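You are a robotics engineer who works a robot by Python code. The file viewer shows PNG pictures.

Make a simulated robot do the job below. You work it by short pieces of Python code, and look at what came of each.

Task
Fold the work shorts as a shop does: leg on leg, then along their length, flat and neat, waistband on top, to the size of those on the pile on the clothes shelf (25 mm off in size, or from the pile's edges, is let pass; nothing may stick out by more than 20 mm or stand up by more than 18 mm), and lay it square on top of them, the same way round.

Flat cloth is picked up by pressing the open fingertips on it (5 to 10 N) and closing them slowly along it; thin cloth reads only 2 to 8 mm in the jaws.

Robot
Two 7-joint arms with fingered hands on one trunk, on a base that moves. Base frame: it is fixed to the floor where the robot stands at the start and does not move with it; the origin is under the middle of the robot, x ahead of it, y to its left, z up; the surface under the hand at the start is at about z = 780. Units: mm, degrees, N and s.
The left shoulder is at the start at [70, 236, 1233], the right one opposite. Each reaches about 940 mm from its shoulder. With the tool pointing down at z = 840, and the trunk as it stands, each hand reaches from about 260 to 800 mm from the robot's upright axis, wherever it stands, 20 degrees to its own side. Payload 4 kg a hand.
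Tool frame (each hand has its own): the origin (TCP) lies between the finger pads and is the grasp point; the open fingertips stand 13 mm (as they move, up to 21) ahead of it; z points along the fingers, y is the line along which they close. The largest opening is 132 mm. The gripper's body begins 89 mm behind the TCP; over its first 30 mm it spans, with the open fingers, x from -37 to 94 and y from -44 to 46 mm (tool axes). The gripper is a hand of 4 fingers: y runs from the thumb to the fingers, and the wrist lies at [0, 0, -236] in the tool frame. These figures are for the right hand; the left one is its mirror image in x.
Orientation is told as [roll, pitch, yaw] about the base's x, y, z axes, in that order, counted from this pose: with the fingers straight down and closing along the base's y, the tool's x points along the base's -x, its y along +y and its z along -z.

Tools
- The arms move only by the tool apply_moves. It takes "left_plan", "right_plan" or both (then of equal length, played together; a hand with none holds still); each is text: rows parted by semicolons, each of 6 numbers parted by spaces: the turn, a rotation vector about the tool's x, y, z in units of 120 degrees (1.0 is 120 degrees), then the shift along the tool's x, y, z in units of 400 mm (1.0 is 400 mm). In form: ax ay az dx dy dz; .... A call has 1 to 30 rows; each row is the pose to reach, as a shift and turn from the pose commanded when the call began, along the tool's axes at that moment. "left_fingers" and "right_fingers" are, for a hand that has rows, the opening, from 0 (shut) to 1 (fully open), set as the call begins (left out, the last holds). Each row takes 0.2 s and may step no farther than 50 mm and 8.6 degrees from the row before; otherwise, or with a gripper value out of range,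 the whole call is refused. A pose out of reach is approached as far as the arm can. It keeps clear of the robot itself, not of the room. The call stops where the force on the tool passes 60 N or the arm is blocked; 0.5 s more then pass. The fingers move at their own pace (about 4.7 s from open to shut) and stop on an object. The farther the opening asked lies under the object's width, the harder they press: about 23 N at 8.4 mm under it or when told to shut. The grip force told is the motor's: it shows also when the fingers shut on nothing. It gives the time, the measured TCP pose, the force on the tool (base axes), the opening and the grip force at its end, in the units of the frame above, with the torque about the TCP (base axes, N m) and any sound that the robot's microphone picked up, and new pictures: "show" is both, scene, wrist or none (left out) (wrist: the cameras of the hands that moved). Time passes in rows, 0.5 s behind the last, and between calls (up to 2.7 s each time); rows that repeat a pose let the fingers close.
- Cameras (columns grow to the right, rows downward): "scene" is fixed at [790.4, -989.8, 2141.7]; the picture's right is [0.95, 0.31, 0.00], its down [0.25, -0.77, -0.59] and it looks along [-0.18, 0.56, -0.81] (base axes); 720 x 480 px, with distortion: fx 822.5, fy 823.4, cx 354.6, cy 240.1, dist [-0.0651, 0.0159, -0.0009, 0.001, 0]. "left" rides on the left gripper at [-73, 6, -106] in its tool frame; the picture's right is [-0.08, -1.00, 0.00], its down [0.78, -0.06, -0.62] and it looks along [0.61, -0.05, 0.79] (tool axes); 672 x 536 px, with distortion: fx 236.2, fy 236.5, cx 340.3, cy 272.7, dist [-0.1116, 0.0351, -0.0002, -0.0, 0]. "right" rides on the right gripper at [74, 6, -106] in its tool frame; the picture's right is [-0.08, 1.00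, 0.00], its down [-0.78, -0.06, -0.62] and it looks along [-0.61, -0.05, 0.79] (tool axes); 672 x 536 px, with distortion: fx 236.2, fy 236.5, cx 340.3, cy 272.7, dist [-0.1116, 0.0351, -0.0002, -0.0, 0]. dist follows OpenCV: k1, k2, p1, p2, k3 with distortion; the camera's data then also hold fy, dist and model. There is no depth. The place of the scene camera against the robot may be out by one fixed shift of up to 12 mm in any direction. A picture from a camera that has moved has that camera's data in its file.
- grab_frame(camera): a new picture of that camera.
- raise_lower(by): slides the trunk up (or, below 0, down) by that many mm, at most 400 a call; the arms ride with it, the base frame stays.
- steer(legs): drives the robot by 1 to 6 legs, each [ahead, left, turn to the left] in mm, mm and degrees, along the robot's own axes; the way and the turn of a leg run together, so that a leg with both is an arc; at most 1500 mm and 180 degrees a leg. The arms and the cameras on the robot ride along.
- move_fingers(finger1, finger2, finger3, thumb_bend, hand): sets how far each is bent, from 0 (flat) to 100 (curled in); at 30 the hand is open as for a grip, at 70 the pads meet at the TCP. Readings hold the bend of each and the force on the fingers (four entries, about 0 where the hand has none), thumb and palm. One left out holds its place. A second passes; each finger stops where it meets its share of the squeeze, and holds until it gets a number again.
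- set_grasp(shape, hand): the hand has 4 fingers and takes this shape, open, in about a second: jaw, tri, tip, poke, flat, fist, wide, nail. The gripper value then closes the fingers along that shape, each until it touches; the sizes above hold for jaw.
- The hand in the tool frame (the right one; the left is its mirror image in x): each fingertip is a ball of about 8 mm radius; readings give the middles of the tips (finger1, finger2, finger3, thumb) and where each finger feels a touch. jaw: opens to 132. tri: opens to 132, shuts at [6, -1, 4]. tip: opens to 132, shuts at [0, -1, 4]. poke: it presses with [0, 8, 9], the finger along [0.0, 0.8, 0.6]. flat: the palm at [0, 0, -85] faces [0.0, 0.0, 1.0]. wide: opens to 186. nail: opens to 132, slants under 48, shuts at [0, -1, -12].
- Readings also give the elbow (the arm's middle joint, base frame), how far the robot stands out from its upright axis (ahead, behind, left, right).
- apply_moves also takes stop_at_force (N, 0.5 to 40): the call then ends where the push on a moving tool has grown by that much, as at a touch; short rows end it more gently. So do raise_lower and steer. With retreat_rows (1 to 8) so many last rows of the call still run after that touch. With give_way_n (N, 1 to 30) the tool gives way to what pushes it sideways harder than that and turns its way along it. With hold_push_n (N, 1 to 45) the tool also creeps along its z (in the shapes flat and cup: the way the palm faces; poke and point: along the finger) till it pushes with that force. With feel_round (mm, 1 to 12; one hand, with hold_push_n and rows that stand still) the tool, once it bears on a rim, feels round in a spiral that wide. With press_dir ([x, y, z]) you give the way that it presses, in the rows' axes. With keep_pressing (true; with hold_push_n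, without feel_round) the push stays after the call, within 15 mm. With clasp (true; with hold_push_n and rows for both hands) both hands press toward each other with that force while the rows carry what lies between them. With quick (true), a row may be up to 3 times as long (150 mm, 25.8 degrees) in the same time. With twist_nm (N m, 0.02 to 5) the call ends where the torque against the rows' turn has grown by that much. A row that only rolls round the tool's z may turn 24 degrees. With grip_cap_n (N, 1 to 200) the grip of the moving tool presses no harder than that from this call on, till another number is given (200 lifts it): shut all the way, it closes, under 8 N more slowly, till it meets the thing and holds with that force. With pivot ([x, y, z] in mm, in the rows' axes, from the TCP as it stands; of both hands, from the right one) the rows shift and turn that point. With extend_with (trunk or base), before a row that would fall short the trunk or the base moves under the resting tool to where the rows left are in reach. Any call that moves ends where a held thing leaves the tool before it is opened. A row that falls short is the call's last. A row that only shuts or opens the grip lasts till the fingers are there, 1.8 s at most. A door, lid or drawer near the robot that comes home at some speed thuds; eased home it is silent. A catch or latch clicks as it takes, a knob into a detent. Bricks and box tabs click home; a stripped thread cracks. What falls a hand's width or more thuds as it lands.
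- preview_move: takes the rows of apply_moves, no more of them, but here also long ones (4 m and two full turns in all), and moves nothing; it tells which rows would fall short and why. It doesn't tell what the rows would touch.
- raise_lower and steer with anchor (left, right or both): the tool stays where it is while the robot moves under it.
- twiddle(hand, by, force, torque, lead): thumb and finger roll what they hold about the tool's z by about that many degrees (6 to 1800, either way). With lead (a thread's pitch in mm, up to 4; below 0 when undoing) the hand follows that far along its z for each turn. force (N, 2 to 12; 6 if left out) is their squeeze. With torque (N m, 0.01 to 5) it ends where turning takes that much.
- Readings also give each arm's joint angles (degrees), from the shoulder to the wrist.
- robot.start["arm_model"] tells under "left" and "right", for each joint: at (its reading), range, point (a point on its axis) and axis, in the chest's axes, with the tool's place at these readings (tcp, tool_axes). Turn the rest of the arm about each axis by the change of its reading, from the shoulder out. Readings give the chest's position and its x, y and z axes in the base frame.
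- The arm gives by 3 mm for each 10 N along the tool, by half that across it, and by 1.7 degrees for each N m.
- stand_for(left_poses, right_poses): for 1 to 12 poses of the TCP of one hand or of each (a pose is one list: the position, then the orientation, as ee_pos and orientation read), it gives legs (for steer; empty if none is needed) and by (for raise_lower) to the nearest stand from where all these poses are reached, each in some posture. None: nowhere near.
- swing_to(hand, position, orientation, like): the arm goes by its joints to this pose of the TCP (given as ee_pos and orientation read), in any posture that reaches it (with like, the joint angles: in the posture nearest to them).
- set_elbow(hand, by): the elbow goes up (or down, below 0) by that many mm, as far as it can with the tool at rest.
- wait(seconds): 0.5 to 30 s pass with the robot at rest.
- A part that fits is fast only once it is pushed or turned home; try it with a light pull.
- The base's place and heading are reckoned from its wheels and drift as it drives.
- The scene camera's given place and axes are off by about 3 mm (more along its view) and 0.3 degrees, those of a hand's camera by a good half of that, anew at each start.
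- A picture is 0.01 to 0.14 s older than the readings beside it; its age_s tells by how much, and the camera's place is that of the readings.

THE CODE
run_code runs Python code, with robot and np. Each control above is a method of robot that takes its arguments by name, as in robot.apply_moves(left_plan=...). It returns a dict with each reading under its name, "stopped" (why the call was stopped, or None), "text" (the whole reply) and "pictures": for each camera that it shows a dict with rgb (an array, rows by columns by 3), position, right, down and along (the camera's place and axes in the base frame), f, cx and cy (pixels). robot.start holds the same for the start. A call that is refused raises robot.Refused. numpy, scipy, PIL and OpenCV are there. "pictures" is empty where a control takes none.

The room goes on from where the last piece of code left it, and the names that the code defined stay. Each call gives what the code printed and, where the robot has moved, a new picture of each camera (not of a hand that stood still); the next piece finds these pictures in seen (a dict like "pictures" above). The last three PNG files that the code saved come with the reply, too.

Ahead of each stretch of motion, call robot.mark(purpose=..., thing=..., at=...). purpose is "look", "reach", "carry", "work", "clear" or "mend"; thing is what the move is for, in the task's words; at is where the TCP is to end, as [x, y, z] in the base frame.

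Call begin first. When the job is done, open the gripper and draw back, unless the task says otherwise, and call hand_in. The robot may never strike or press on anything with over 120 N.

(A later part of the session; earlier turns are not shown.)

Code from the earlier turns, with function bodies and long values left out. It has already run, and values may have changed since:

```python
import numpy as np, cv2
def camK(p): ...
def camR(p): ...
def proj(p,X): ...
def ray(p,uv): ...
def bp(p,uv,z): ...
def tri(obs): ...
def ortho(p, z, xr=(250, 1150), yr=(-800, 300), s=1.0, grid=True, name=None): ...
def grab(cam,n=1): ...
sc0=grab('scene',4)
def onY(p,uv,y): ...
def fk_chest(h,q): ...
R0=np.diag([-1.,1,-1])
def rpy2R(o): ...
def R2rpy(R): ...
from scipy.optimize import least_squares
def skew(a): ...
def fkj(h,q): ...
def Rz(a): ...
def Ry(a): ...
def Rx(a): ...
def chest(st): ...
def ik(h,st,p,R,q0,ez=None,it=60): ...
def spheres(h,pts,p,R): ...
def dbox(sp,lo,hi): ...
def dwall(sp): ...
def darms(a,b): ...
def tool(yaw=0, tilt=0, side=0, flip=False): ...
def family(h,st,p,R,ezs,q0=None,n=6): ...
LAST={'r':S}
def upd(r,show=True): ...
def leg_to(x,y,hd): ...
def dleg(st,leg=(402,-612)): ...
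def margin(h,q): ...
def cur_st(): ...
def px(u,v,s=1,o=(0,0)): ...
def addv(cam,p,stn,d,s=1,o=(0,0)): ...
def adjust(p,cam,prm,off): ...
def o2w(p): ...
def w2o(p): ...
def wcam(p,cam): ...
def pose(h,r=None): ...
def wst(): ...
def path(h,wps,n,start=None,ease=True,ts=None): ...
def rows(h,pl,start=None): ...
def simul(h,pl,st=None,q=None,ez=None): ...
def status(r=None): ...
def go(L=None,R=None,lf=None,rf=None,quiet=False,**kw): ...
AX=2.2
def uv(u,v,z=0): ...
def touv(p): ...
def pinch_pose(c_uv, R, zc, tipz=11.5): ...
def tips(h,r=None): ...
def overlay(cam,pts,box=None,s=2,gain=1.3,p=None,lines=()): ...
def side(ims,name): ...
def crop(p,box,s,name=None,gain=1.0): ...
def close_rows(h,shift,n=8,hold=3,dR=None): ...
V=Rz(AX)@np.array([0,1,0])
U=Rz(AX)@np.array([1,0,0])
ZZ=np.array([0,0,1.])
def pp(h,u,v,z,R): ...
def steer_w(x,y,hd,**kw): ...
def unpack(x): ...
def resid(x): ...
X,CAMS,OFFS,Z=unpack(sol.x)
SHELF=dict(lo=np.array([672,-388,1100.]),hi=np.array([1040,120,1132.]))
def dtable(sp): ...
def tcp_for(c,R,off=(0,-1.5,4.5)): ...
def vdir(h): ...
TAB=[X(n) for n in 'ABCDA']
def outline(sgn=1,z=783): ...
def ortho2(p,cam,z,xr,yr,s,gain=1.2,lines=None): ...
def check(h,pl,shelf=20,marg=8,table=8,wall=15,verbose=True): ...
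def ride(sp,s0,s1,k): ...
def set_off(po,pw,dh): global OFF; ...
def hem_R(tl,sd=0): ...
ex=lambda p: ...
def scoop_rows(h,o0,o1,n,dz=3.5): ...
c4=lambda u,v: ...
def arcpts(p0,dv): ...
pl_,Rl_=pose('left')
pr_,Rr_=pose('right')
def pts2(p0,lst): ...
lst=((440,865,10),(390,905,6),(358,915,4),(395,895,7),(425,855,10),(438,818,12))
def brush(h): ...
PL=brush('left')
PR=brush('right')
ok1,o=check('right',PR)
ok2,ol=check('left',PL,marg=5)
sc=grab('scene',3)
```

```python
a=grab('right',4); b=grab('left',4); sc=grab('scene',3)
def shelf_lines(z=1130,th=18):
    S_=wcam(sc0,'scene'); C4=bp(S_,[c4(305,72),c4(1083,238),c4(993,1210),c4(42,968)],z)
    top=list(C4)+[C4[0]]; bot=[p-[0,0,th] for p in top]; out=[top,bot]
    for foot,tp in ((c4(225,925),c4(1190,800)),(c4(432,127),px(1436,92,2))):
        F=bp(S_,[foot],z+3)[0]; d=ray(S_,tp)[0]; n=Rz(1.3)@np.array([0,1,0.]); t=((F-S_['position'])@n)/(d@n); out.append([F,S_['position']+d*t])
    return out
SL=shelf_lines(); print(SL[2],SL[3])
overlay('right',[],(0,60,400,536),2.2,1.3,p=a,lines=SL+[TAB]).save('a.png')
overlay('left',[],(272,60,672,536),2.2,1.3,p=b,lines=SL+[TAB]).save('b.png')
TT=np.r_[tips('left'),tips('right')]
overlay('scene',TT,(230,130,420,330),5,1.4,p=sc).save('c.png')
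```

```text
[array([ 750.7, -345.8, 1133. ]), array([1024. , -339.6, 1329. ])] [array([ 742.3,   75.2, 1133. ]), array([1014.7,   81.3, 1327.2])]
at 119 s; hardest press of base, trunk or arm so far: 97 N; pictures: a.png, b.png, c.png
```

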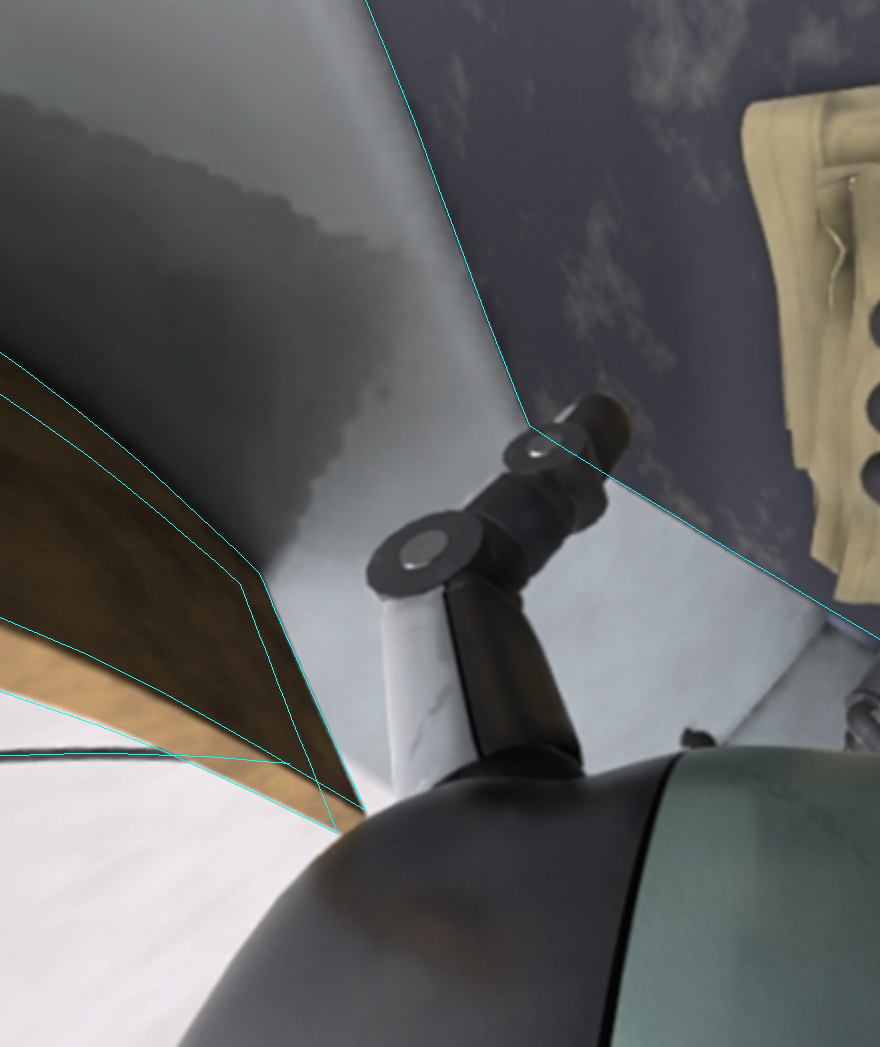

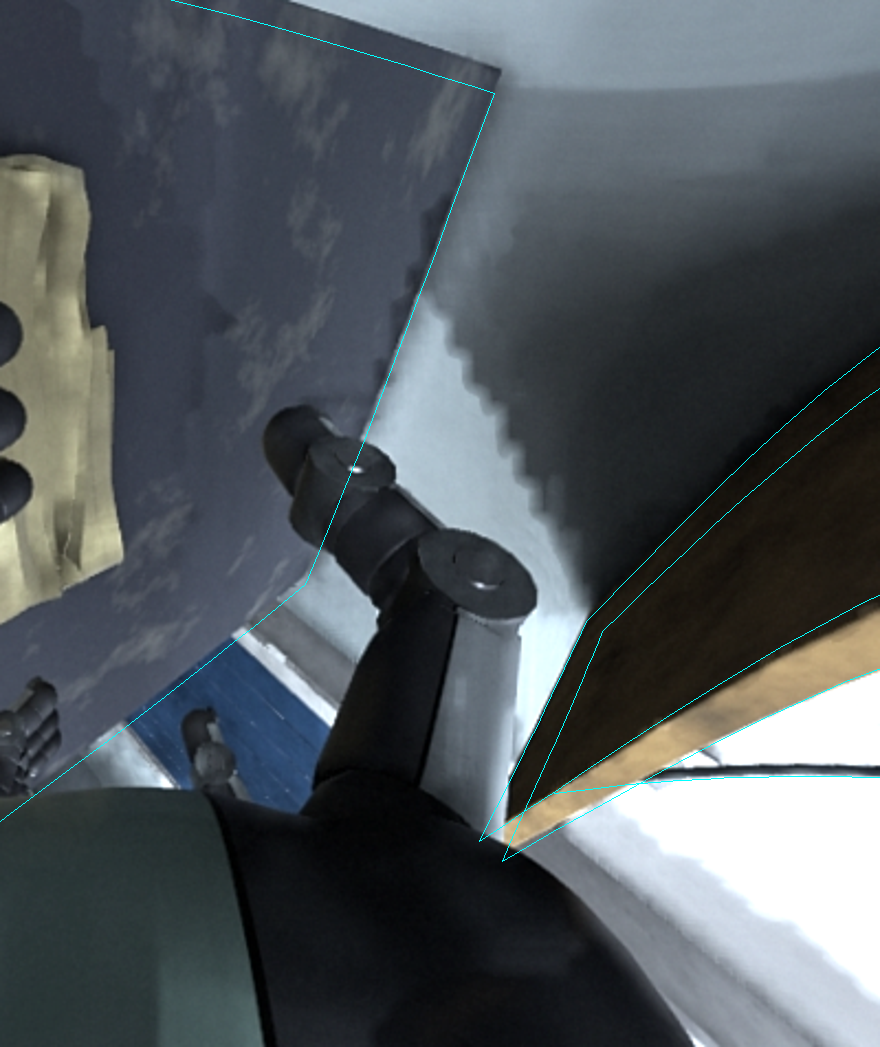

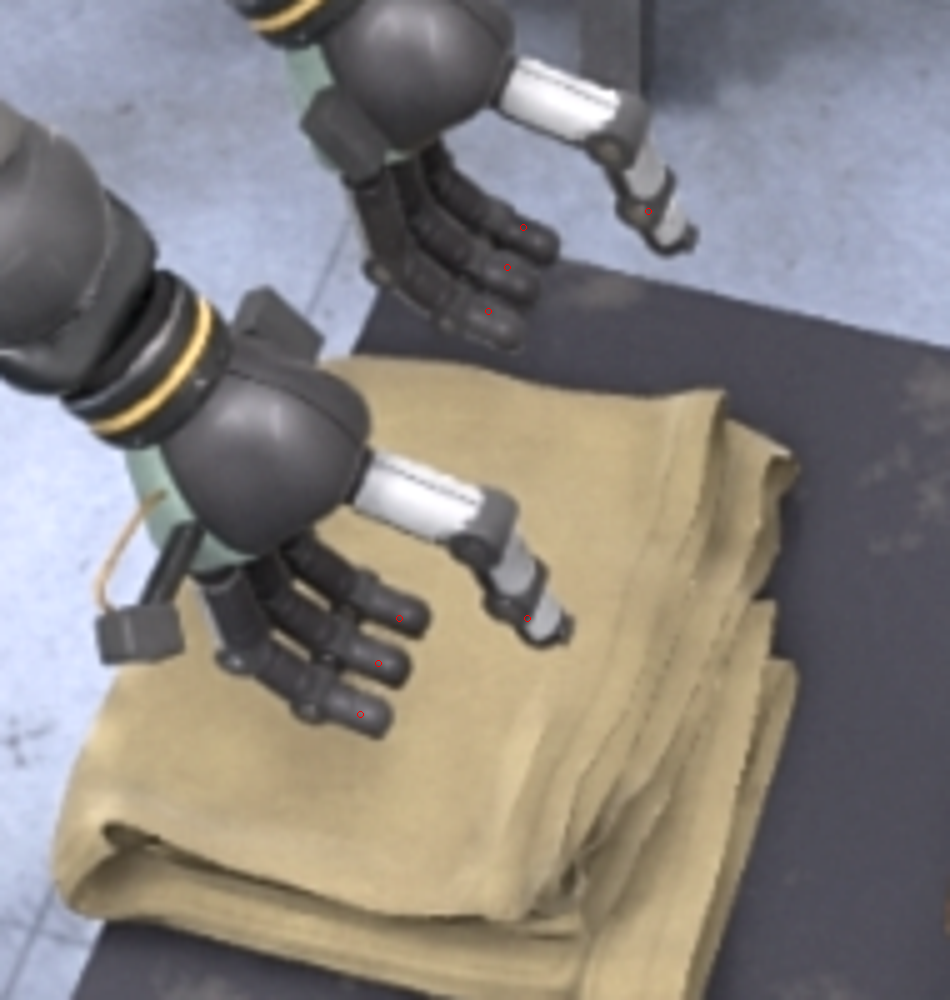

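```python
STAYS=[np.array(SL[2]),np.array(SL[3])]
def dstay(sp):
    m=1e9
    for A,B in STAYS:
        d=B-A; t=np.clip((sp[:,:3]-A)@d/(d@d),0,1); m=min(m,(np.linalg.norm(sp[:,:3]-A-np.outer(t,d),axis=1)-sp[:,3]-6).min())
    return m
def fold_R(tl,lean=0,yaw=AX): # lean>0: wrist toward +y, about the closing axis
    R=Rz(yaw)@Ry(-tl)@Rz(90)@R0
    return R@Ry(lean if (R@Ry(lean))[1,2]*lean<=0 or lean==0 else -lean) if False else R@Ry(-lean)
for ln in (6,): print(fold_R(80,ln)[:,2],fold_R(25,ln)[:,2])
RG=fold_R(80,0)
gR=np.array([331,-212,795.]); gL=np.array([322,-24,795.])
PR=path('right',[(gR+[30,0,105],fold_R(58)),(gR+[-35,0,45],fold_R(74)),(gR+[-42,0,0],RG)],13); PL=path('left',[(gL+[30,0,105],fold_R(58)),(gL+[-35,0,45],fold_R(74)),(gL+[-42,0,0],RG)],13)
ok1,o=check('right',PR+[(gR,RG)],table=-50); ok2,ol=check('left',PL+[(gL,RG)],table=-50); print(ok1,ok2,[round(darms(x['sp'],y['sp'])) for x,y in zip(o,ol)])
print([x['q'].round() for x in o[::4]],[x['q'].round() for x in ol[::4]])
print(robot.preview_move(left_plan=rows('left',PL),right_plan=rows('right',PR))['text'])
```

```text
[ 1.   0.1 -0.2] [ 0.4  0.1 -0.9]
right err 80 shelf 249 wall 567 table 31 end q [ 101.  -21. -145.  102.  -82.  -61.   56.] elbow [ 150. -312. 1160.]
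   joint margin 2 elbow z [1252, 1256, 1252, 1233, 1173]
left err 0 shelf 263 wall 578 table 39 end q [  87.   27. -135.  119.  -71. -104.   21.] elbow [ 136.  155. 1086.]
   joint margin 5 elbow z [1255, 1247, 1219, 1104, 1063]
False False [36, 35, 34, 33, 33, 32, 32, 32, 32, 32, 32, 32, 32, 16]
[array([ 114.,    8., -115.,   89.,  -62.,  -18.,   -9.]), array([ 114.,    5., -118.,  110.,  -72.,  -38.,   16.]), array([ 117.,  -21., -137.,  119.,  -82.,  -47.,   61.]), array([ 104.,  -21., -145.,  109.,  -82.,  -60.,   60.])] [array([ 120.,   36., -123.,  106.,  -53.,  -21.,  -23.]), array([ 119.,   40., -127.,  127.,  -53.,  -47.,  -12.]), array([  93.,   42., -121.,  136.,  -67.,  -89.,   -0.]), array([  83.,   32., -132.,  125.,  -66., -110.,   12.])]
right hand would fall short: row 9, 10, 11, 12, 13 (row 9: joint 5 at its end (1 is at the shoulder); short by 23.0 mm and 4.0 degrees; another posture of the arm reaches the last pose; with extend_with the robot looks for a place from which the rows are in reach)
left fingertips at the last pose, as now bent (base frame): [[261.0, -4.0, 755.0], [262.0, -27.0, 755.0], [263.0, -50.0, 755.0], [273.0, -26.0, 832.0]]
right fingertips at the last pose, as now bent (base frame): [[271.0, -238.0, 756.0], [270.0, -215.0, 756.0], [270.0, -192.0, 756.0], [283.0, -214.0, 833.0]]
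at 119 s; hardest press of base, trunk or arm so far: 97 N; pictures: scene
```

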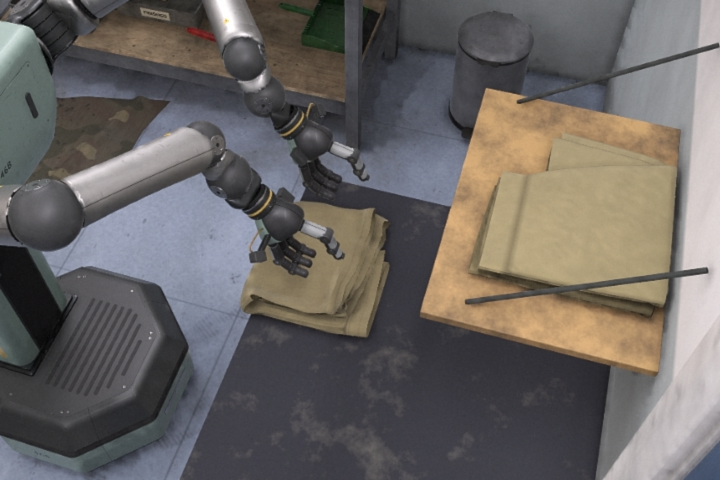

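```python
s0=np.array(wst()); P0L,P0R=pose('left'),pose('right')
def quiet_sim(h,pl,st,q):
    m=99;e=0
    for p,R in pl:
        q,err,pts=ik(h,tuple(st),p,R,q); m=min(m,margin(h,q)); e=max(e,err)
    return m,e,q,pts
for tl in (80,68):
  for dx in (-100,-180,-240):
    for dy in (0,90):
      for dz in (0,-100):
        st=s0+[dx,dy,0,dz]; d=np.array([dx,dy,0]); out=[]
        for h,(p0,R0_),g in (('left',P0L,gL),('right',P0R,gR)):
            RG=fold_R(tl); pl=path(h,[(g+[-42,0,0],RG)],8,start=(p0+d+[0,0,dz],R0_))+[(g,RG)]
            m,e,q,pts=quiet_sim(h,pl,st,np.array(LAST['r'][h+'_joint angles'])); out.append('%s m%3.0f e%3.0f ez%5.0f'%(h[0],m,e,pts[3,2]))
        print(tl,dx,dy,dz,out)
```

```text
80 -100 0 0 ['l m  2 e  0 ez 1012', 'r m  2 e  0 ez 1109']
80 -100 0 -100 ['l m  2 e  0 ez  975', 'r m  2 e 12 ez 1126']
80 -100 90 0 ['l m  3 e  0 ez 1140', 'r m  2 e  0 ez 1138']
80 -100 90 -100 ['l m  2 e  0 ez 1094', 'r m  2 e  0 ez 1105']
80 -180 0 0 ['l m  2 e  0 ez 1066', 'r m  2 e  0 ez 1125']
80 -180 0 -100 ['l m  2 e  0 ez 1046', 'r m 10 e  0 ez 1099']
80 -180 90 0 ['l m  2 e  0 ez 1074', 'r m  2 e  0 ez 1075']
80 -180 90 -100 ['l m  7 e  0 ez 1106', 'r m  2 e  0 ez 1123']
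80 -240 0 0 ['l m  2 e  0 ez 1081', 'r m  2 e  0 ez 1102']
80 -240 0 -100 ['l m  2 e  0 ez 1071', 'r m  7 e  0 ez 1082']
80 -240 90 0 ['l m  2 e  0 ez 1105', 'r m  2 e  0 ez 1102']
80 -240 90 -100 ['l m  8 e  0 ez 1084', 'r m  2 e  0 ez 1100']
68 -100 0 0 ['l m  2 e  0 ez 1093', 'r m  9 e  0 ez 1154']
68 -100 0 -100 ['l m  8 e  0 ez 1125', 'r m  3 e  0 ez 1118']
68 -100 90 0 ['l m  8 e  0 ez 1168', 'r m  2 e  0 ez 1188']
68 -100 90 -100 ['l m  6 e  0 ez 1118', 'r m 10 e  0 ez 1136']
68 -180 0 0 ['l m  2 e  0 ez 1146', 'r m  9 e  0 ez 1149']
68 -180 0 -100 ['l m 12 e  0 ez 1105', 'r m 18 e  0 ez 1111']
68 -180 90 0 ['l m  9 e  0 ez 1150', 'r m  3 e  0 ez 1171']
68 -180 90 -100 ['l m 17 e  0 ez 1110', 'r m 12 e  0 ez 1126']
68 -240 0 0 ['l m  6 e  0 ez 1132', 'r m  9 e  0 ez 1127']
68 -240 0 -100 ['l m 14 e  0 ez 1091', 'r m 16 e  0 ez 1093']
68 -240 90 0 ['l m 11 e  0 ez 1130', 'r m  4 e  0 ez 1147']
68 -240 90 -100 ['l m 17 e  0 ez 1093', 'r m 12 e  0 ez 1108']
at 119 s; hardest press of base, trunk or arm so far: 97 N; pictures: none, as the robot has not moved
```

```python
gR=np.array([345,-212,800.]); gL=np.array([335,-24,800.])
for tl in (62,56):
  for dx in (0,-60,-120):
    for dy in (0,60):
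      for dz in (0,):
        st=s0+[dx,dy,0,dz]; d=np.array([dx,dy,0]); out=[]
        for h,(p0,R0_),g in (('left',P0L,gL),('right',P0R,gR)):
            RG=fold_R(tl); pl=path(h,[(g+[-55,0,60],RG),(g+[-45,0,-3],RG)],8,start=(p0+d+[0,0,dz],R0_))+[(g,RG)]
            m,e,q,pts=quiet_sim(h,pl,st,np.array(LAST['r'][h+'_joint angles'])); out.append('%s m%3.0f e%3.0f ez%5.0f %s'%(h[0],m,e,pts[3,2],q.round()))
        print(tl,dx,dy,dz,out)
```

```text
62 0 0 0 ['l m  2 e 79 ez 1155 [ 102.   41. -145.  127.    7.  -72.  -58.]', 'r m  2 e  7 ez 1203 [ 108.  -17. -139.  108.  -73.  -49.   46.]']
62 0 60 0 ['l m  2 e 13 ez 1210 [ 109.    3. -145.  122.  -67.  -65.   38.]', 'r m  2 e  3 ez 1218 [ 111.  -13. -145.  116.  -70.  -54.   49.]']
62 -60 0 0 ['l m  2 e  0 ez 1150 [ 100.   40. -137.  117.   -8.  -64.  -48.]', 'r m  2 e  0 ez 1180 [ 103.   -4. -133.  100.  -62.  -54.   19.]']
62 -60 60 0 ['l m  2 e  0 ez 1213 [ 109.   12. -145.  113.  -41.  -61.    5.]', 'r m  3 e  0 ez 1194 [ 105.    4. -137.  107.  -55.  -58.   14.]']
62 -120 0 0 ['l m  4 e  0 ez 1174 [ 104.   31. -141.  106.  -14.  -55.  -37.]', 'r m 13 e  0 ez 1173 [ 102.   -1. -134.   90.  -47.  -50.    2.]']
62 -120 60 0 ['l m  7 e  0 ez 1187 [ 105.   18. -140.  103.  -29.  -56.  -16.]', 'r m 10 e  0 ez 1185 [ 104.    8. -137.   97.  -39.  -53.   -4.]']
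56 0 0 0 ['l m  2 e  0 ez 1211 [ 111.   31. -145.  126.  -32.  -63.  -15.]', 'r m  2 e  0 ez 1211 [ 109.   -9. -134.  109.  -68.  -46.   34.]']
56 0 60 0 ['l m  2 e  0 ez 1220 [ 110.   12. -140.  123.  -57.  -59.   18.]', 'r m  2 e  0 ez 1218 [ 109.   -1. -137.  116.  -65.  -52.   31.]']
56 -60 0 0 ['l m  9 e  0 ez 1186 [ 107.   35. -138.  116.  -27.  -56.  -28.]', 'r m  8 e  0 ez 1186 [ 103.   -0. -129.  100.  -59.  -48.   11.]']
56 -60 60 0 ['l m 11 e  0 ez 1198 [ 107.   20. -136.  113.  -43.  -55.   -6.]', 'r m 11 e  0 ez 1193 [ 105.   10. -132.  107.  -53.  -52.    5.]']
56 -120 0 0 ['l m 11 e  0 ez 1175 [ 104.   33. -135.  105.  -25.  -48.  -33.]', 'r m 17 e  0 ez 1176 [ 102.    2. -130.   89.  -48.  -44.   -3.]']
56 -120 60 0 ['l m 13 e  0 ez 1183 [ 104.   21. -134.  102.  -35.  -49.  -19.]', 'r m 15 e  0 ez 1183 [ 103.   11. -132.   97.  -42.  -47.  -10.]']
at 119 s; hardest press of base, trunk or arm so far: 97 N; pictures: none, as the robot has not moved
```

```python
s=wst(); t=np.array([s[0],s[1],0])-U*130+V*20
RG=fold_R(58); gR=np.array([345,-209,799.]); gL=np.array([335,-24,799.])
robot.mark(purpose='reach',thing='work shorts',at=[float(v) for v in w2o(gR)])
r=steer_w(t[0],t[1],s[2])
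PR=path('right',[(gR+[-42,0,70],fold_R(52)),(gR+[-52,0,-4],RG)],8); PL=path('left',[(gL+[-42,0,70],fold_R(52)),(gL+[-52,0,-4],RG)],8)
ok1,o=check('right',PR,marg=4); ok2,ol=check('left',PL,marg=4); print(ok1,ok2,min(darms(x['sp'],y['sp']) for x,y in zip(o,ol)))
pv=robot.preview_move(left_plan=rows('left',PL),right_plan=rows('right',PR))['text']; print(pv)
assert pv.startswith('every row')
r=go(PL,PR,lf=66/132,rf=66/132)
```

```text
t 120.4 stopped: None stance [-373.2 -218.2    2.  1122.4]
  left [322.7  -2.5 928.6] rpy [-40.9  -0.   92. ] F [0.0, 0.0, -0.5] open 60.1 grip 0.0 elbow [ -47.  206. 1257.] shelf 371 q [ 120.   35. -122.  103.  -53.  -17.  -25.]
      tips [[-22.8, 38.1, 5.6], [-0.5, 37.2, 4.8], [22.5, 37.8, 4.6], [-0.4, -39.8, 3.2]] ff [0.0, 0.0, 0.0, 0.0, 0.0, 0.1]
  right [ 339.2 -193.3  927.7] rpy [-40.9  -0.4  92.2] F [0.7, -0.6, -0.3] open 60.3 grip 0.1 elbow [  32. -455. 1252.] shelf 355 q [ 114.    7. -115.   86.  -62.  -15.  -11.]
      tips [[23.0, 37.7, 4.5], [-0.6, 38.6, 4.8], [-22.3, 38.2, 6.1], [-0.1, -39.5, 3.3]] ff [0.0, 0.0, 0.0, 0.0, 0.1, 0.0]
right err 0 shelf 367 wall 692 table 67 end q [ 100.    4. -128.   97.  -54.  -52.    3.] elbow [  51. -436. 1168.]
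   joint margin 19 elbow z [1247, 1223, 1179]
left err 0 shelf 381 wall 702 table 76 end q [ 104.   32. -136.  112.  -25.  -57.  -30.] elbow [ -15.  197. 1173.]
   joint margin 11 elbow z [1250, 1220, 1180]
True True 29.282840298974506
every row is in reach
left fingertips at the last pose, as now bent (base frame): [[249.0, -4.0, 759.0], [250.0, -27.0, 759.0], [251.0, -50.0, 759.0], [289.0, -25.0, 827.0]]
right fingertips at the last pose, as now bent (base frame): [[261.0, -235.0, 759.0], [260.0, -212.0, 759.0], [260.0, -189.0, 759.0], [300.0, -211.0, 826.0]]
t 123.1 stopped: None stance [-373.1 -218.3    2.  1123.4]
  left [284.4 -24.8 794.5] rpy [-57.7  -0.1  92.3] F [0.0, -0.2, -0.5] open 65.3 grip 0.1 elbow [ -27.  224. 1140.] shelf 479 q [  97.   38. -127.  112.  -26.  -59.  -39.]
      tips [[-23.1, 41.9, 4.8], [0.1, 40.9, 4.6], [23.2, 40.6, 4.7], [-0.8, -42.8, 3.4]] ff [0.1, 0.1, 0.0, 0.0, 0.1, 0.1]
  right [ 294.4 -208.7  793.9] rpy [-57.9   0.   92.1] F [0.6, -0.9, -0.1] open 65.9 grip 0.0 elbow [  53. -435. 1170.] shelf 471 q [ 101.    4. -128.   98.  -56.  -52.    5.]
      tips [[22.4, 40.7, 5.1], [0.2, 41.3, 4.6], [-22.7, 41.1, 6.2], [-0.4, -43.9, 3.0]] ff [0.0, 0.0, 0.0, 0.1, 0.1, 0.1]
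   >> ["left joints allow a turn about the tool's z of: [150.0, -360.0]", "right joints allow a turn about the tool's z of: [360.0, -190.0]", 'hardest press of base, trunk or arm so far: 97 N', 'stops so far: 1']
at 123 s; hardest press of base, trunk or arm so far: 97 N; pictures: scene, right, left
```

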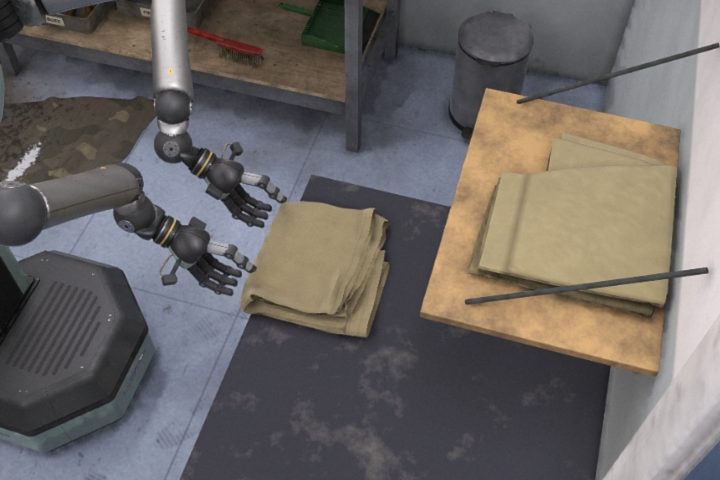

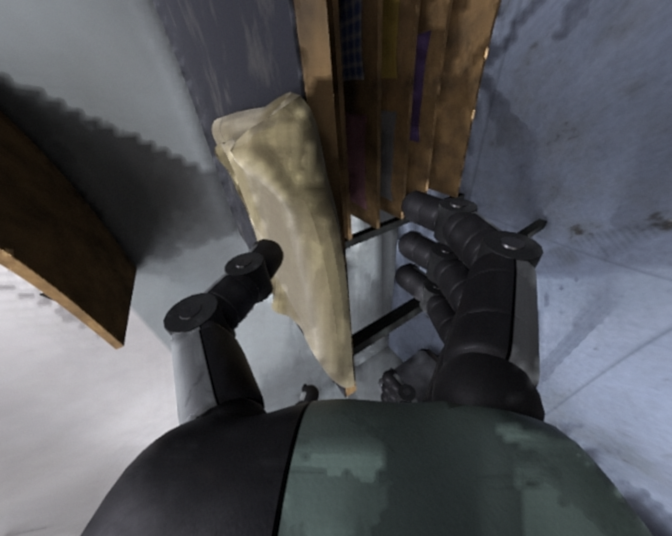

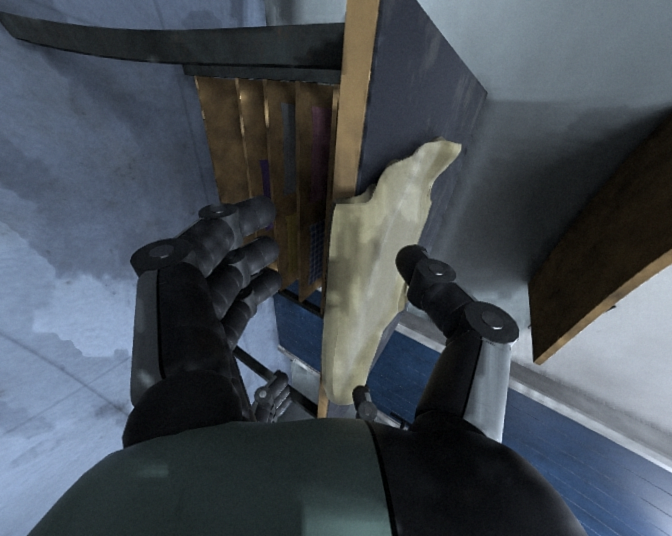

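```python
a=grab('right',4); b=grab('left',4); sc=grab('scene',4)
EDGE=[[X('A'),X('B')],[X('A')-[0,0,25],X('B')-[0,0,25]]]
side([overlay('right',[],(180,60,480,420),2.6,1.5,p=a,lines=[TAB]+EDGE[1:]),overlay('left',[],(200,60,500,420),2.6,1.4,p=b,lines=[TAB]+EDGE[1:])],'a.png')
ortho2(sc,'scene',795,(240,620),(-320,80),2.8,1.3,[TAB]).save('b.png')
overlay('scene',np.r_[tips('left'),tips('right')],(190,170,410,350),6,1.4,p=sc).save('c.png')
```

```text
at 123 s; hardest press of base, trunk or arm so far: 97 N; pictures: a.png, b.png, c.png
```

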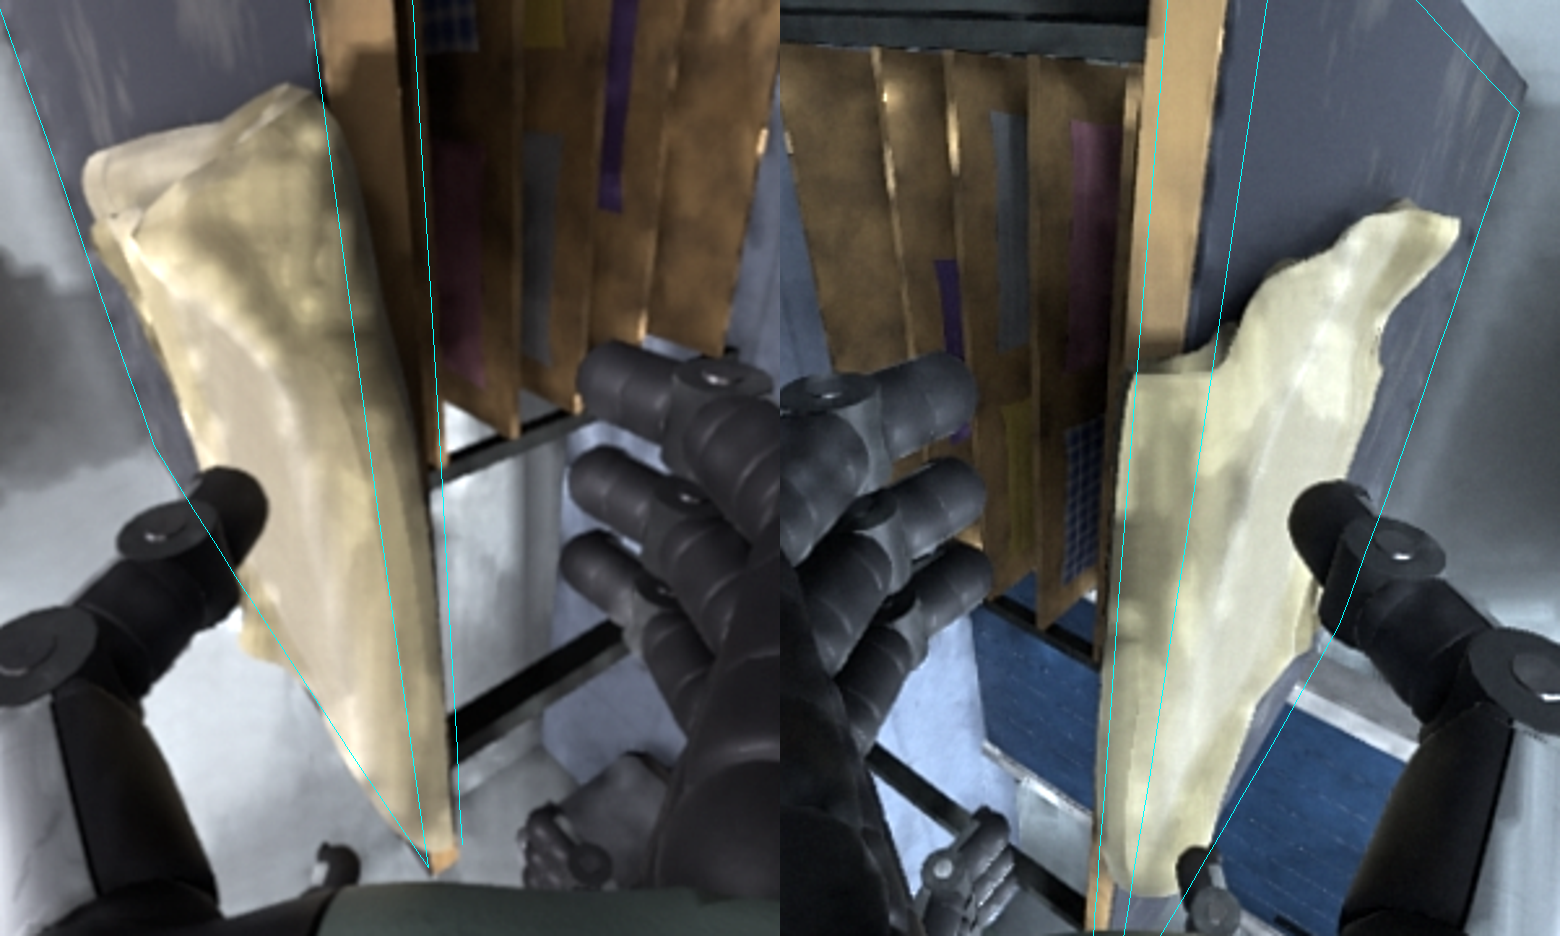

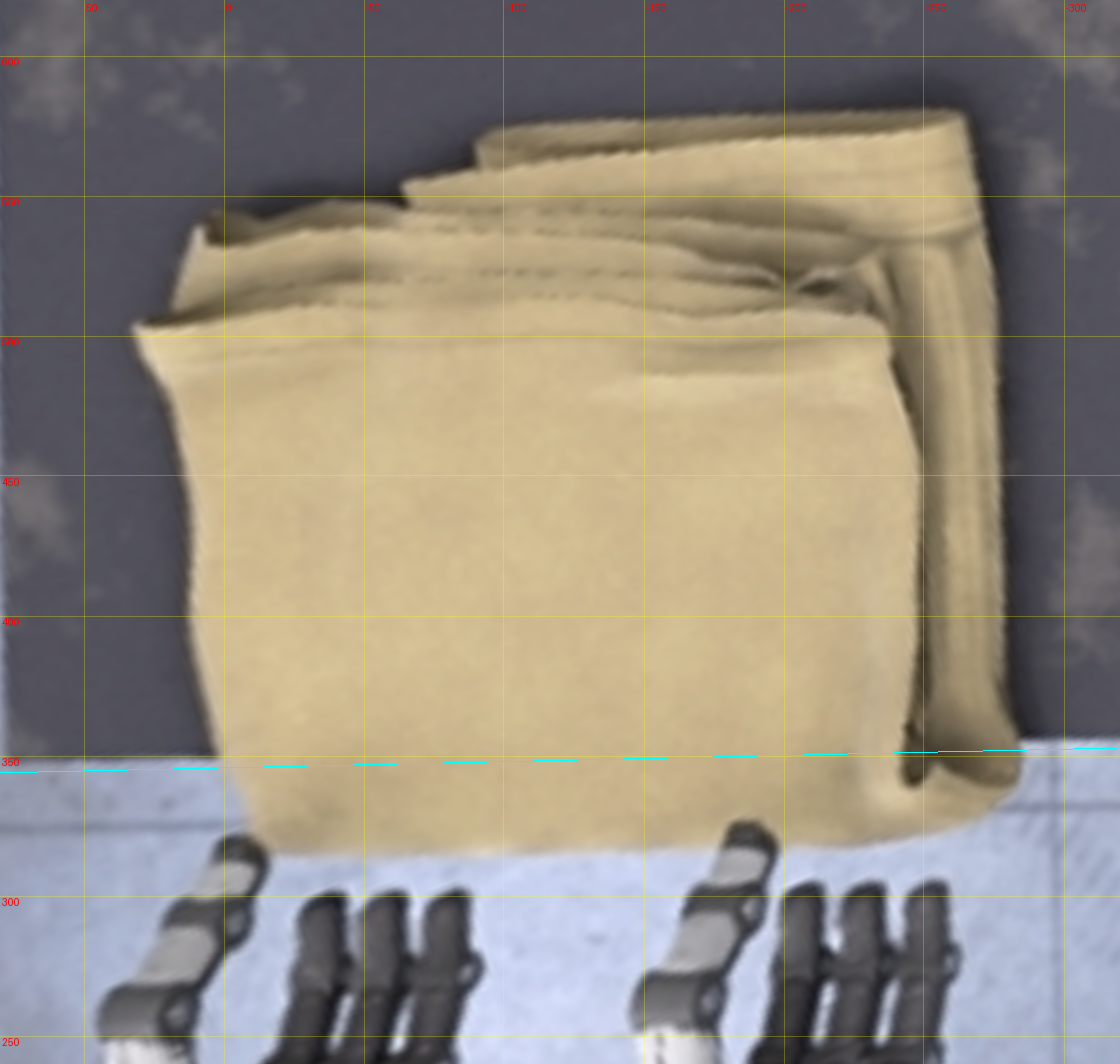

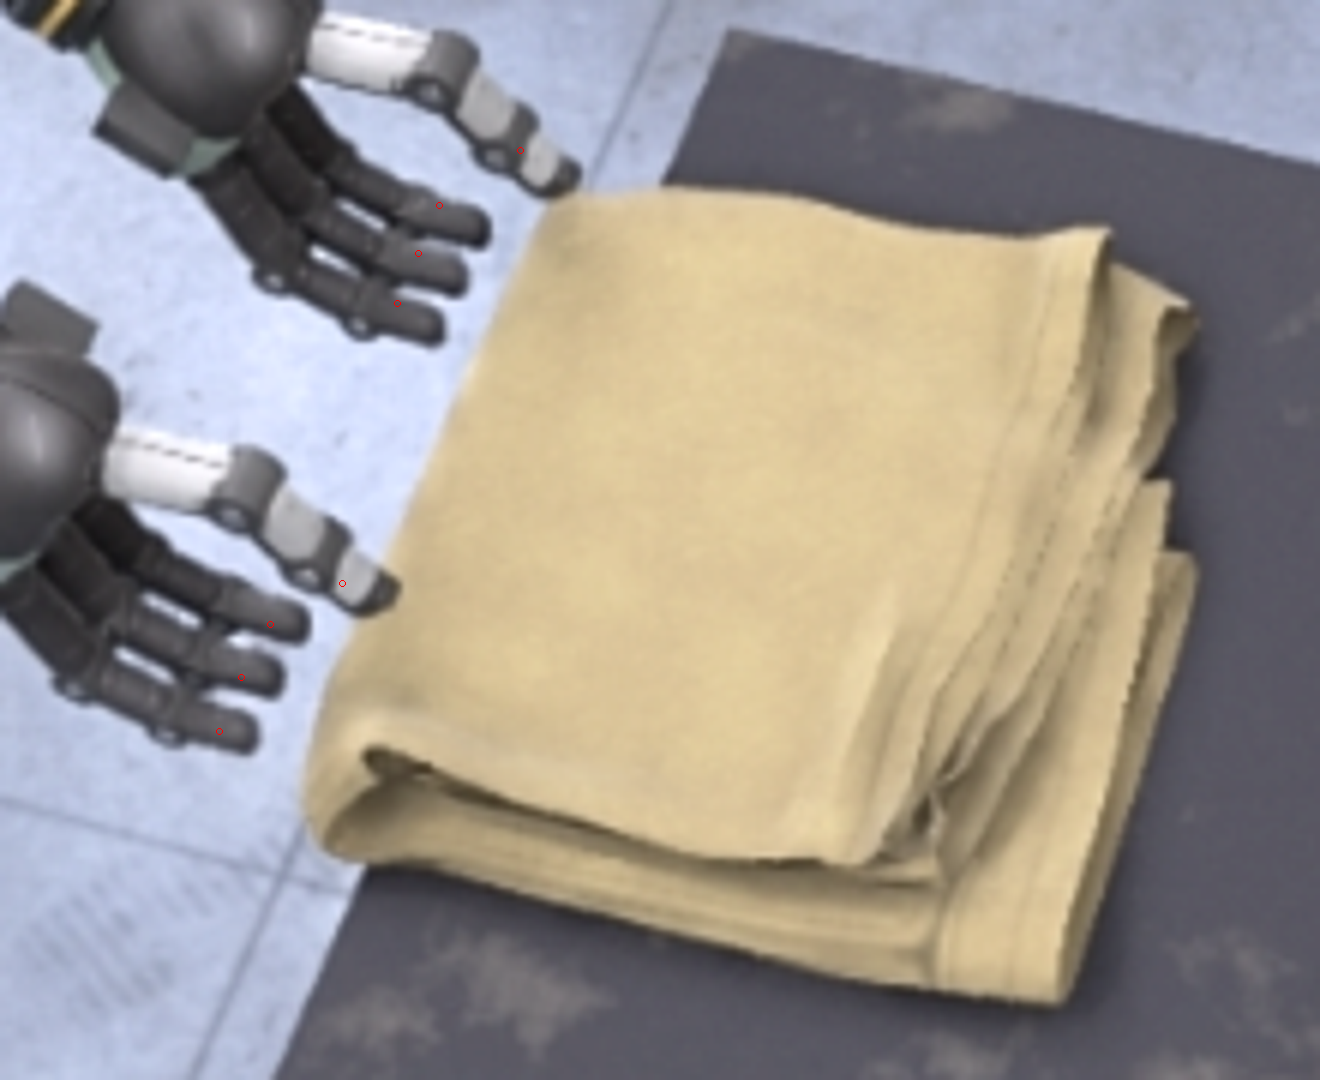

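```python
SC=wcam(sc,'scene')
def fit_hand(h,p,tip_px,edge_px):
    T=tips(h); A,B=X('A'),X('B')
    def res(d):
        r=list((proj(SC,T+d)-np.array(tip_px)).ravel()/1.0)
        q=wcam(p,h); q['position']=q['position']+d
        for e in edge_px:
            ry=ray(q,e)[0]; n=np.cross(ry,B-A); n/=np.linalg.norm(n); r.append((q['position']-A)@n/0.7)
        return np.r_[r,d/8]
    s=least_squares(res,np.zeros(3)); print(h,s.x,np.round(s.fun,1)); return s.x
c6=lambda u,v:px(u,v,6,(190,170))
dR=fit_hand('right',a,[c6(240,729),c6(264,676),c6(291,621),c6(374,590)],[(303,60),(308,98.5)])
dL=fit_hand('left',b,[c6(470,225),c6(448,273),c6(425,320),c6(555,175)],[(372.3,60),(355.8,188.8)])
Bq=wcam(b,'left'); Bq['position']=Bq['position']+dL; Aq=wcam(a,'right'); Aq['position']=Aq['position']+dR
print('left fold corner',tri([(Bq,px(1132-780,375,2.6,(200,60))),(SC,c6(548,205))]))
def onX(p,uv_,x):
    d=ray(p,uv_); return p['position']+d*((x-p['position'][0])/d[:,0])[:,None]
print('underside L',onX(Bq,[px(1118-780,500,2.6,(200,60)),px(1100-780,700,2.6,(200,60))],322))
print('underside R',onX(Aq,[px(372,250,2.6,(180,60)),px(412,430,2.6,(180,60)),px(438,600,2.6,(180,60))],326))
print('top R',onX(Aq,[px(165,280,2.6,(180,60)),px(250,420,2.6,(180,60))],350))
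```

```text
right [ 6.9  3.  -1. ] [ 0.5  0.4  0.1  0.2  0.4  0.6 -1.2 -1.2 -0.1  0.1  0.9  0.4 -0.1]
left [14.  -6.3  2.4] [-0.1 -0.1  0.1 -0.   0.4  0.5 -0.5 -0.8 -0.3  0.4  1.8 -0.8  0.3]
left fold corner (array([311.1,  -9.1, 782.8]), [0.06473423150815466, 0.06473423150804576])
underside L [[ 322.   -48.6  775.1]
 [ 322.  -129.8  774.4]]
underside R [[ 326.  -251.1  785.1]
 [ 326.  -208.7  779.1]
 [ 326.  -148.9  774.4]]
top R [[ 350.  -248.7  821.3]
 [ 350.  -212.6  810.9]]
at 123 s; hardest press of base, trunk or arm so far: 97 N; pictures: none, as the robot has not moved
```

```python
DH={'left':dL.copy(),'right':dR.copy()}
def tpose(h): p,R=pose(h); return p+DH[h],R
def T2M(h,wps): return [(np.array(p,float)-DH[h],R) for p,R in wps]
RG=fold_R(58,-5); print(RG[:,2])
gR=np.array([345.5,-215,797.]); gL=np.array([341.5,-39,797.])
PR=path('right',T2M('right',[(gR,RG)]),5); PL=path('left',T2M('left',[(gL,RG)]),5)
ok1,o=check('right',PR,marg=4,table=-20); ok2,ol=check('left',PL,marg=4,table=-20); print(ok1,ok2,min(darms(x['sp'],y['sp']) for x,y in zip(o,ol)))
pv=robot.preview_move(left_plan=rows('left',PL),right_plan=rows('right',PR))['text']; print(pv)
assert pv.startswith('every row')
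robot.mark(purpose='reach',thing='work shorts',at=[float(v) for v in w2o(PR[-1][0])])
r=go(PL,PR)
a=grab('right',2); b=grab('left',2)
side([crop(a,(180,60,480,420),2.6,gain=1.5),crop(b,(200,60,500,420),2.6,gain=1.4)],'a.png')
```

```text
[ 0.8 -0.1 -0.5]
right err 0 shelf 432 wall 696 table 32 end q [  99.    1. -129.   87.  -54.  -46.   -0.] elbow [  51. -420. 1163.]
   joint margin 18 elbow z [1168, 1163]
left err 0 shelf 443 wall 702 table 38 end q [  98.   36. -131.  104.  -13.  -48.  -47.] elbow [ -22.  215. 1146.]
   joint margin 16 elbow z [1141, 1145]
True True 28.15495276763926
every row is in reach
left fingertips at the last pose, as now bent (base frame): [[292.0, -12.0, 756.0], [292.0, -35.0, 757.0], [291.0, -58.0, 758.0], [334.0, -34.0, 830.0]]
right fingertips at the last pose, as now bent (base frame): [[302.0, -245.0, 762.0], [302.0, -222.0, 761.0], [304.0, -199.0, 760.0], [346.0, -220.0, 833.0]]
t 124.6 stopped: None stance [-373.1 -218.3    2.  1121.4]
  left [326.5 -32.2 794.4] rpy [-58.3   2.4  87.9] F [0.0, -0.1, -0.4] open 65.3 grip 0.1 elbow [ -33.  232. 1122.] shelf 444 q [  94.   40. -123.  105.  -14.  -50.  -53.]
      tips [[-23.1, 41.9, 4.8], [0.1, 40.9, 4.6], [23.2, 40.6, 4.7], [-0.8, -42.8, 3.4]] ff [0.0, 0.0, 0.0, 0.0, 0.0, 0.0]
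  right [ 338.3 -218.6  797.8] rpy [-58.3   2.4  88.1] F [0.6, -0.7, -0.2] open 65.9 grip 0.1 elbow [  55. -435. 1153.] shelf 432 q [  98.    4. -125.   89.  -56.  -50.   -2.]
      tips [[22.4, 40.7, 5.1], [0.2, 41.3, 4.6], [-22.7, 41.1, 6.2], [-0.4, -43.9, 3.0]] ff [0.0, 0.1, 0.0, 0.0, 0.1, 0.0]
   >> ["left joints allow a turn about the tool's z of: [140.0, -360.0]", "right joints allow a turn about the tool's z of: [360.0, -190.0]", 'hardest press of base, trunk or arm so far: 97 N', 'stops so far: 1']
at 125 s; hardest press of base, trunk or arm so far: 97 N; pictures: scene, right, left, a.png
```

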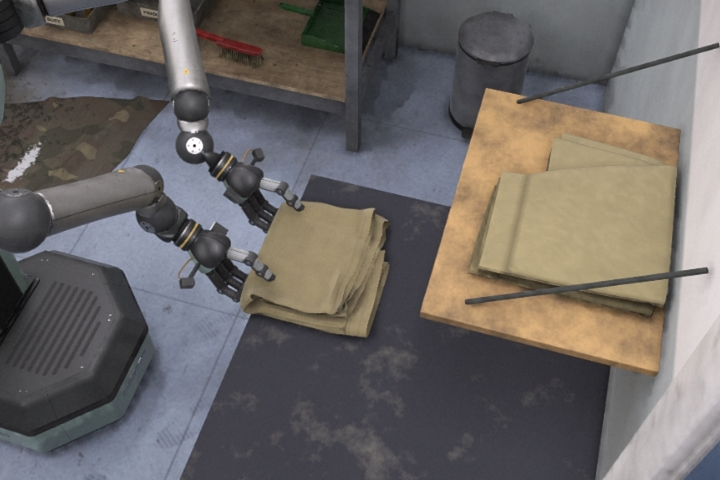

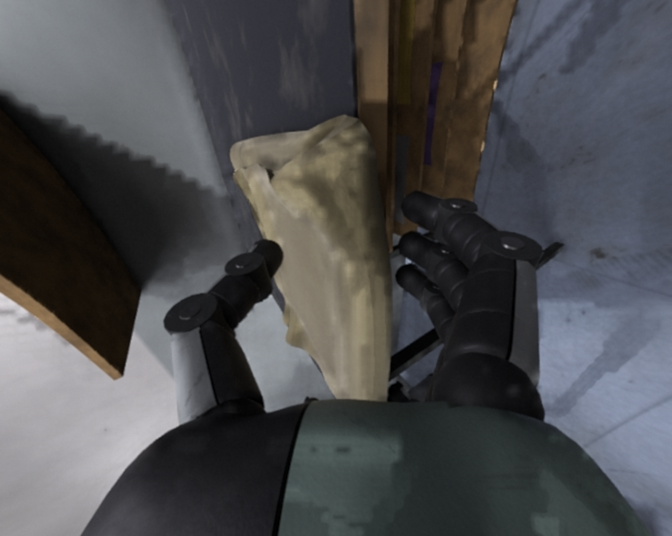

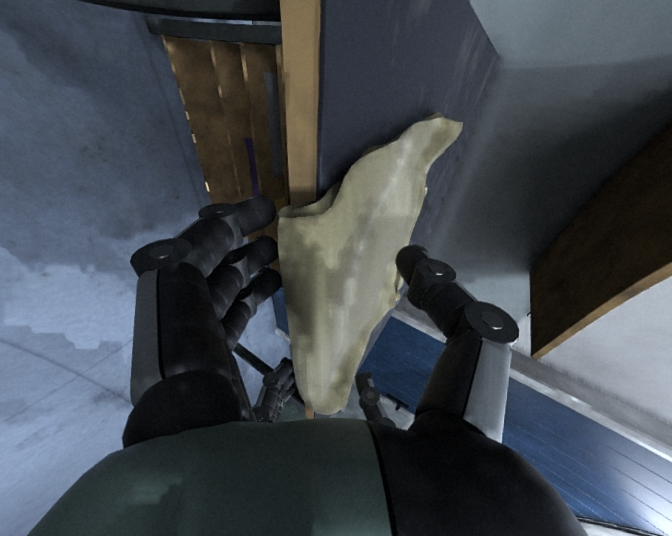

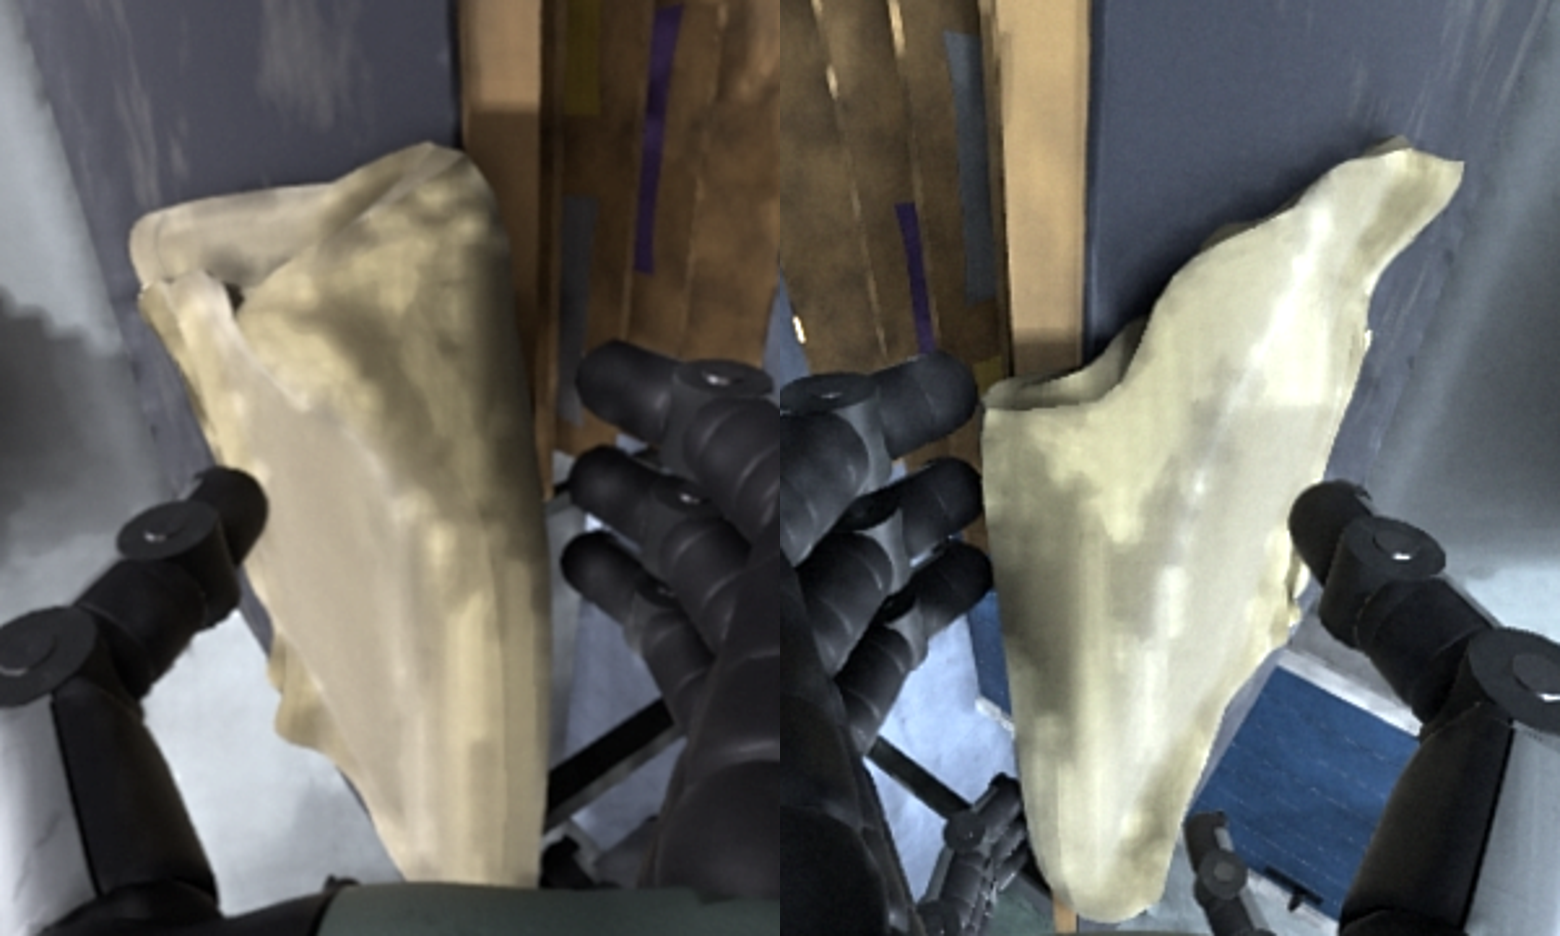

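```python
pL0,pR0=tpose('left')[0],tpose('right')[0]; print(pL0,pR0)
def both(lst,base=None):
    # lst: (x of the right TCP, dy, z, tilt)
    out={}
    for h,p0 in (('left',pL0),('right',pR0)):
        out[h]=[(np.array([x+(p0[0]-pR0[0]),p0[1]+dy,z]),fold_R(tl,-5)) for x,dy,z,tl in lst]
    return out
def sim2(W,n,st,qs,starts):
    res={}
    for h in ('left','right'):
        pl=path(h,W[h],n,start=starts[h]); q=qs[h]; m=99;e=0;ds=[];ez=[]
        for p,R in pl:
            q,err,pts=ik(h,tuple(st),p-DH[h],R,q); sp=spheres(h,pts+DH[h],p,R); m=min(m,margin(h,q)); e=max(e,err); ds.append((dstay(sp),dbox(sp,np.array([682,-381,1112]),np.array([1030,100,1160])),dwall(sp)+4)); ez.append(int(pts[3,2]))
        print('  ',h,'margin %.0f err %.0f stay/pile/wall'%(m,e),np.min(ds,0),q.round(),'elbow',pts[3].round()); res[h]=(q,pl[-1])
    return {h:res[h][0] for h in res},{h:res[h][1] for h in res}
st=np.array(wst()); qs={h:np.array(LAST['r'][h+'_joint angles']) for h in ('left','right')}; starts={h:tpose(h) for h in ('left','right')}
print('lift'); qs1,e1=sim2(both([(345,0,860,48),(335,0,1000,32),(260,-4,1085,28),(125,-8,1105,28)]),20,st,qs,starts)
for up in (335,):
  for bx in (205,235):
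    st2=np.array([bx,-225,2,st[3]+up]); d=np.array([bx-st[0],st2[1]-st[1],up]); s2={h:(e1[h][0]+d,e1[h][1]) for h in e1}
    print('lay',bx,s2['right'][0]); qs2,e2=sim2(both([(735,-12,1395,26),(810,-12,1330,24),(910,-12,1265,22),(975,-12,1178,20),(985,-12,1195,50),(900,-12,1300,45)]),24,st2,qs1,s2)
```

```text
[340.5 -38.6 796.8] [ 345.3 -215.6  796.8]
lift
   left margin 2 err 0 stay/pile/wall [420.6 350.4 683.7] [141.  44. -98. 125. -82.  19.  -8.] elbow [-144.  245. 1330.]
   right margin 2 err 0 stay/pile/wall [430.4 345.7 683.3] [ 143.   12. -101.  109.  -82.   22.    5.] elbow [ -83. -487. 1397.]
lay 205 [ 703.1 -230.3 1440. ]
   left margin 3 err 0 stay/pile/wall [18.8 34.3 35.1] [ 118.   38. -114.  108.  -56.  -21.  -25.] elbow [ 523.  216. 1580.]
   right margin 3 err 0 stay/pile/wall [20.5 34.3 34.7] [ 123.    6. -120.   94.  -64.  -14.   -2.] elbow [ 584. -456. 1633.]
lay 235 [ 733.1 -230.3 1440. ]
   left margin 3 err 0 stay/pile/wall [18.9 34.4 35.7] [ 119.   40. -114.  115.  -58.  -23.  -21.] elbow [ 543.  226. 1583.]
   right margin 3 err 0 stay/pile/wall [20.6 34.4 35.3] [ 125.    6. -119.  100.  -66.  -15.    4.] elbow [ 609. -459. 1643.]
at 125 s; hardest press of base, trunk or arm so far: 97 N; pictures: none, as the robot has not moved
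```

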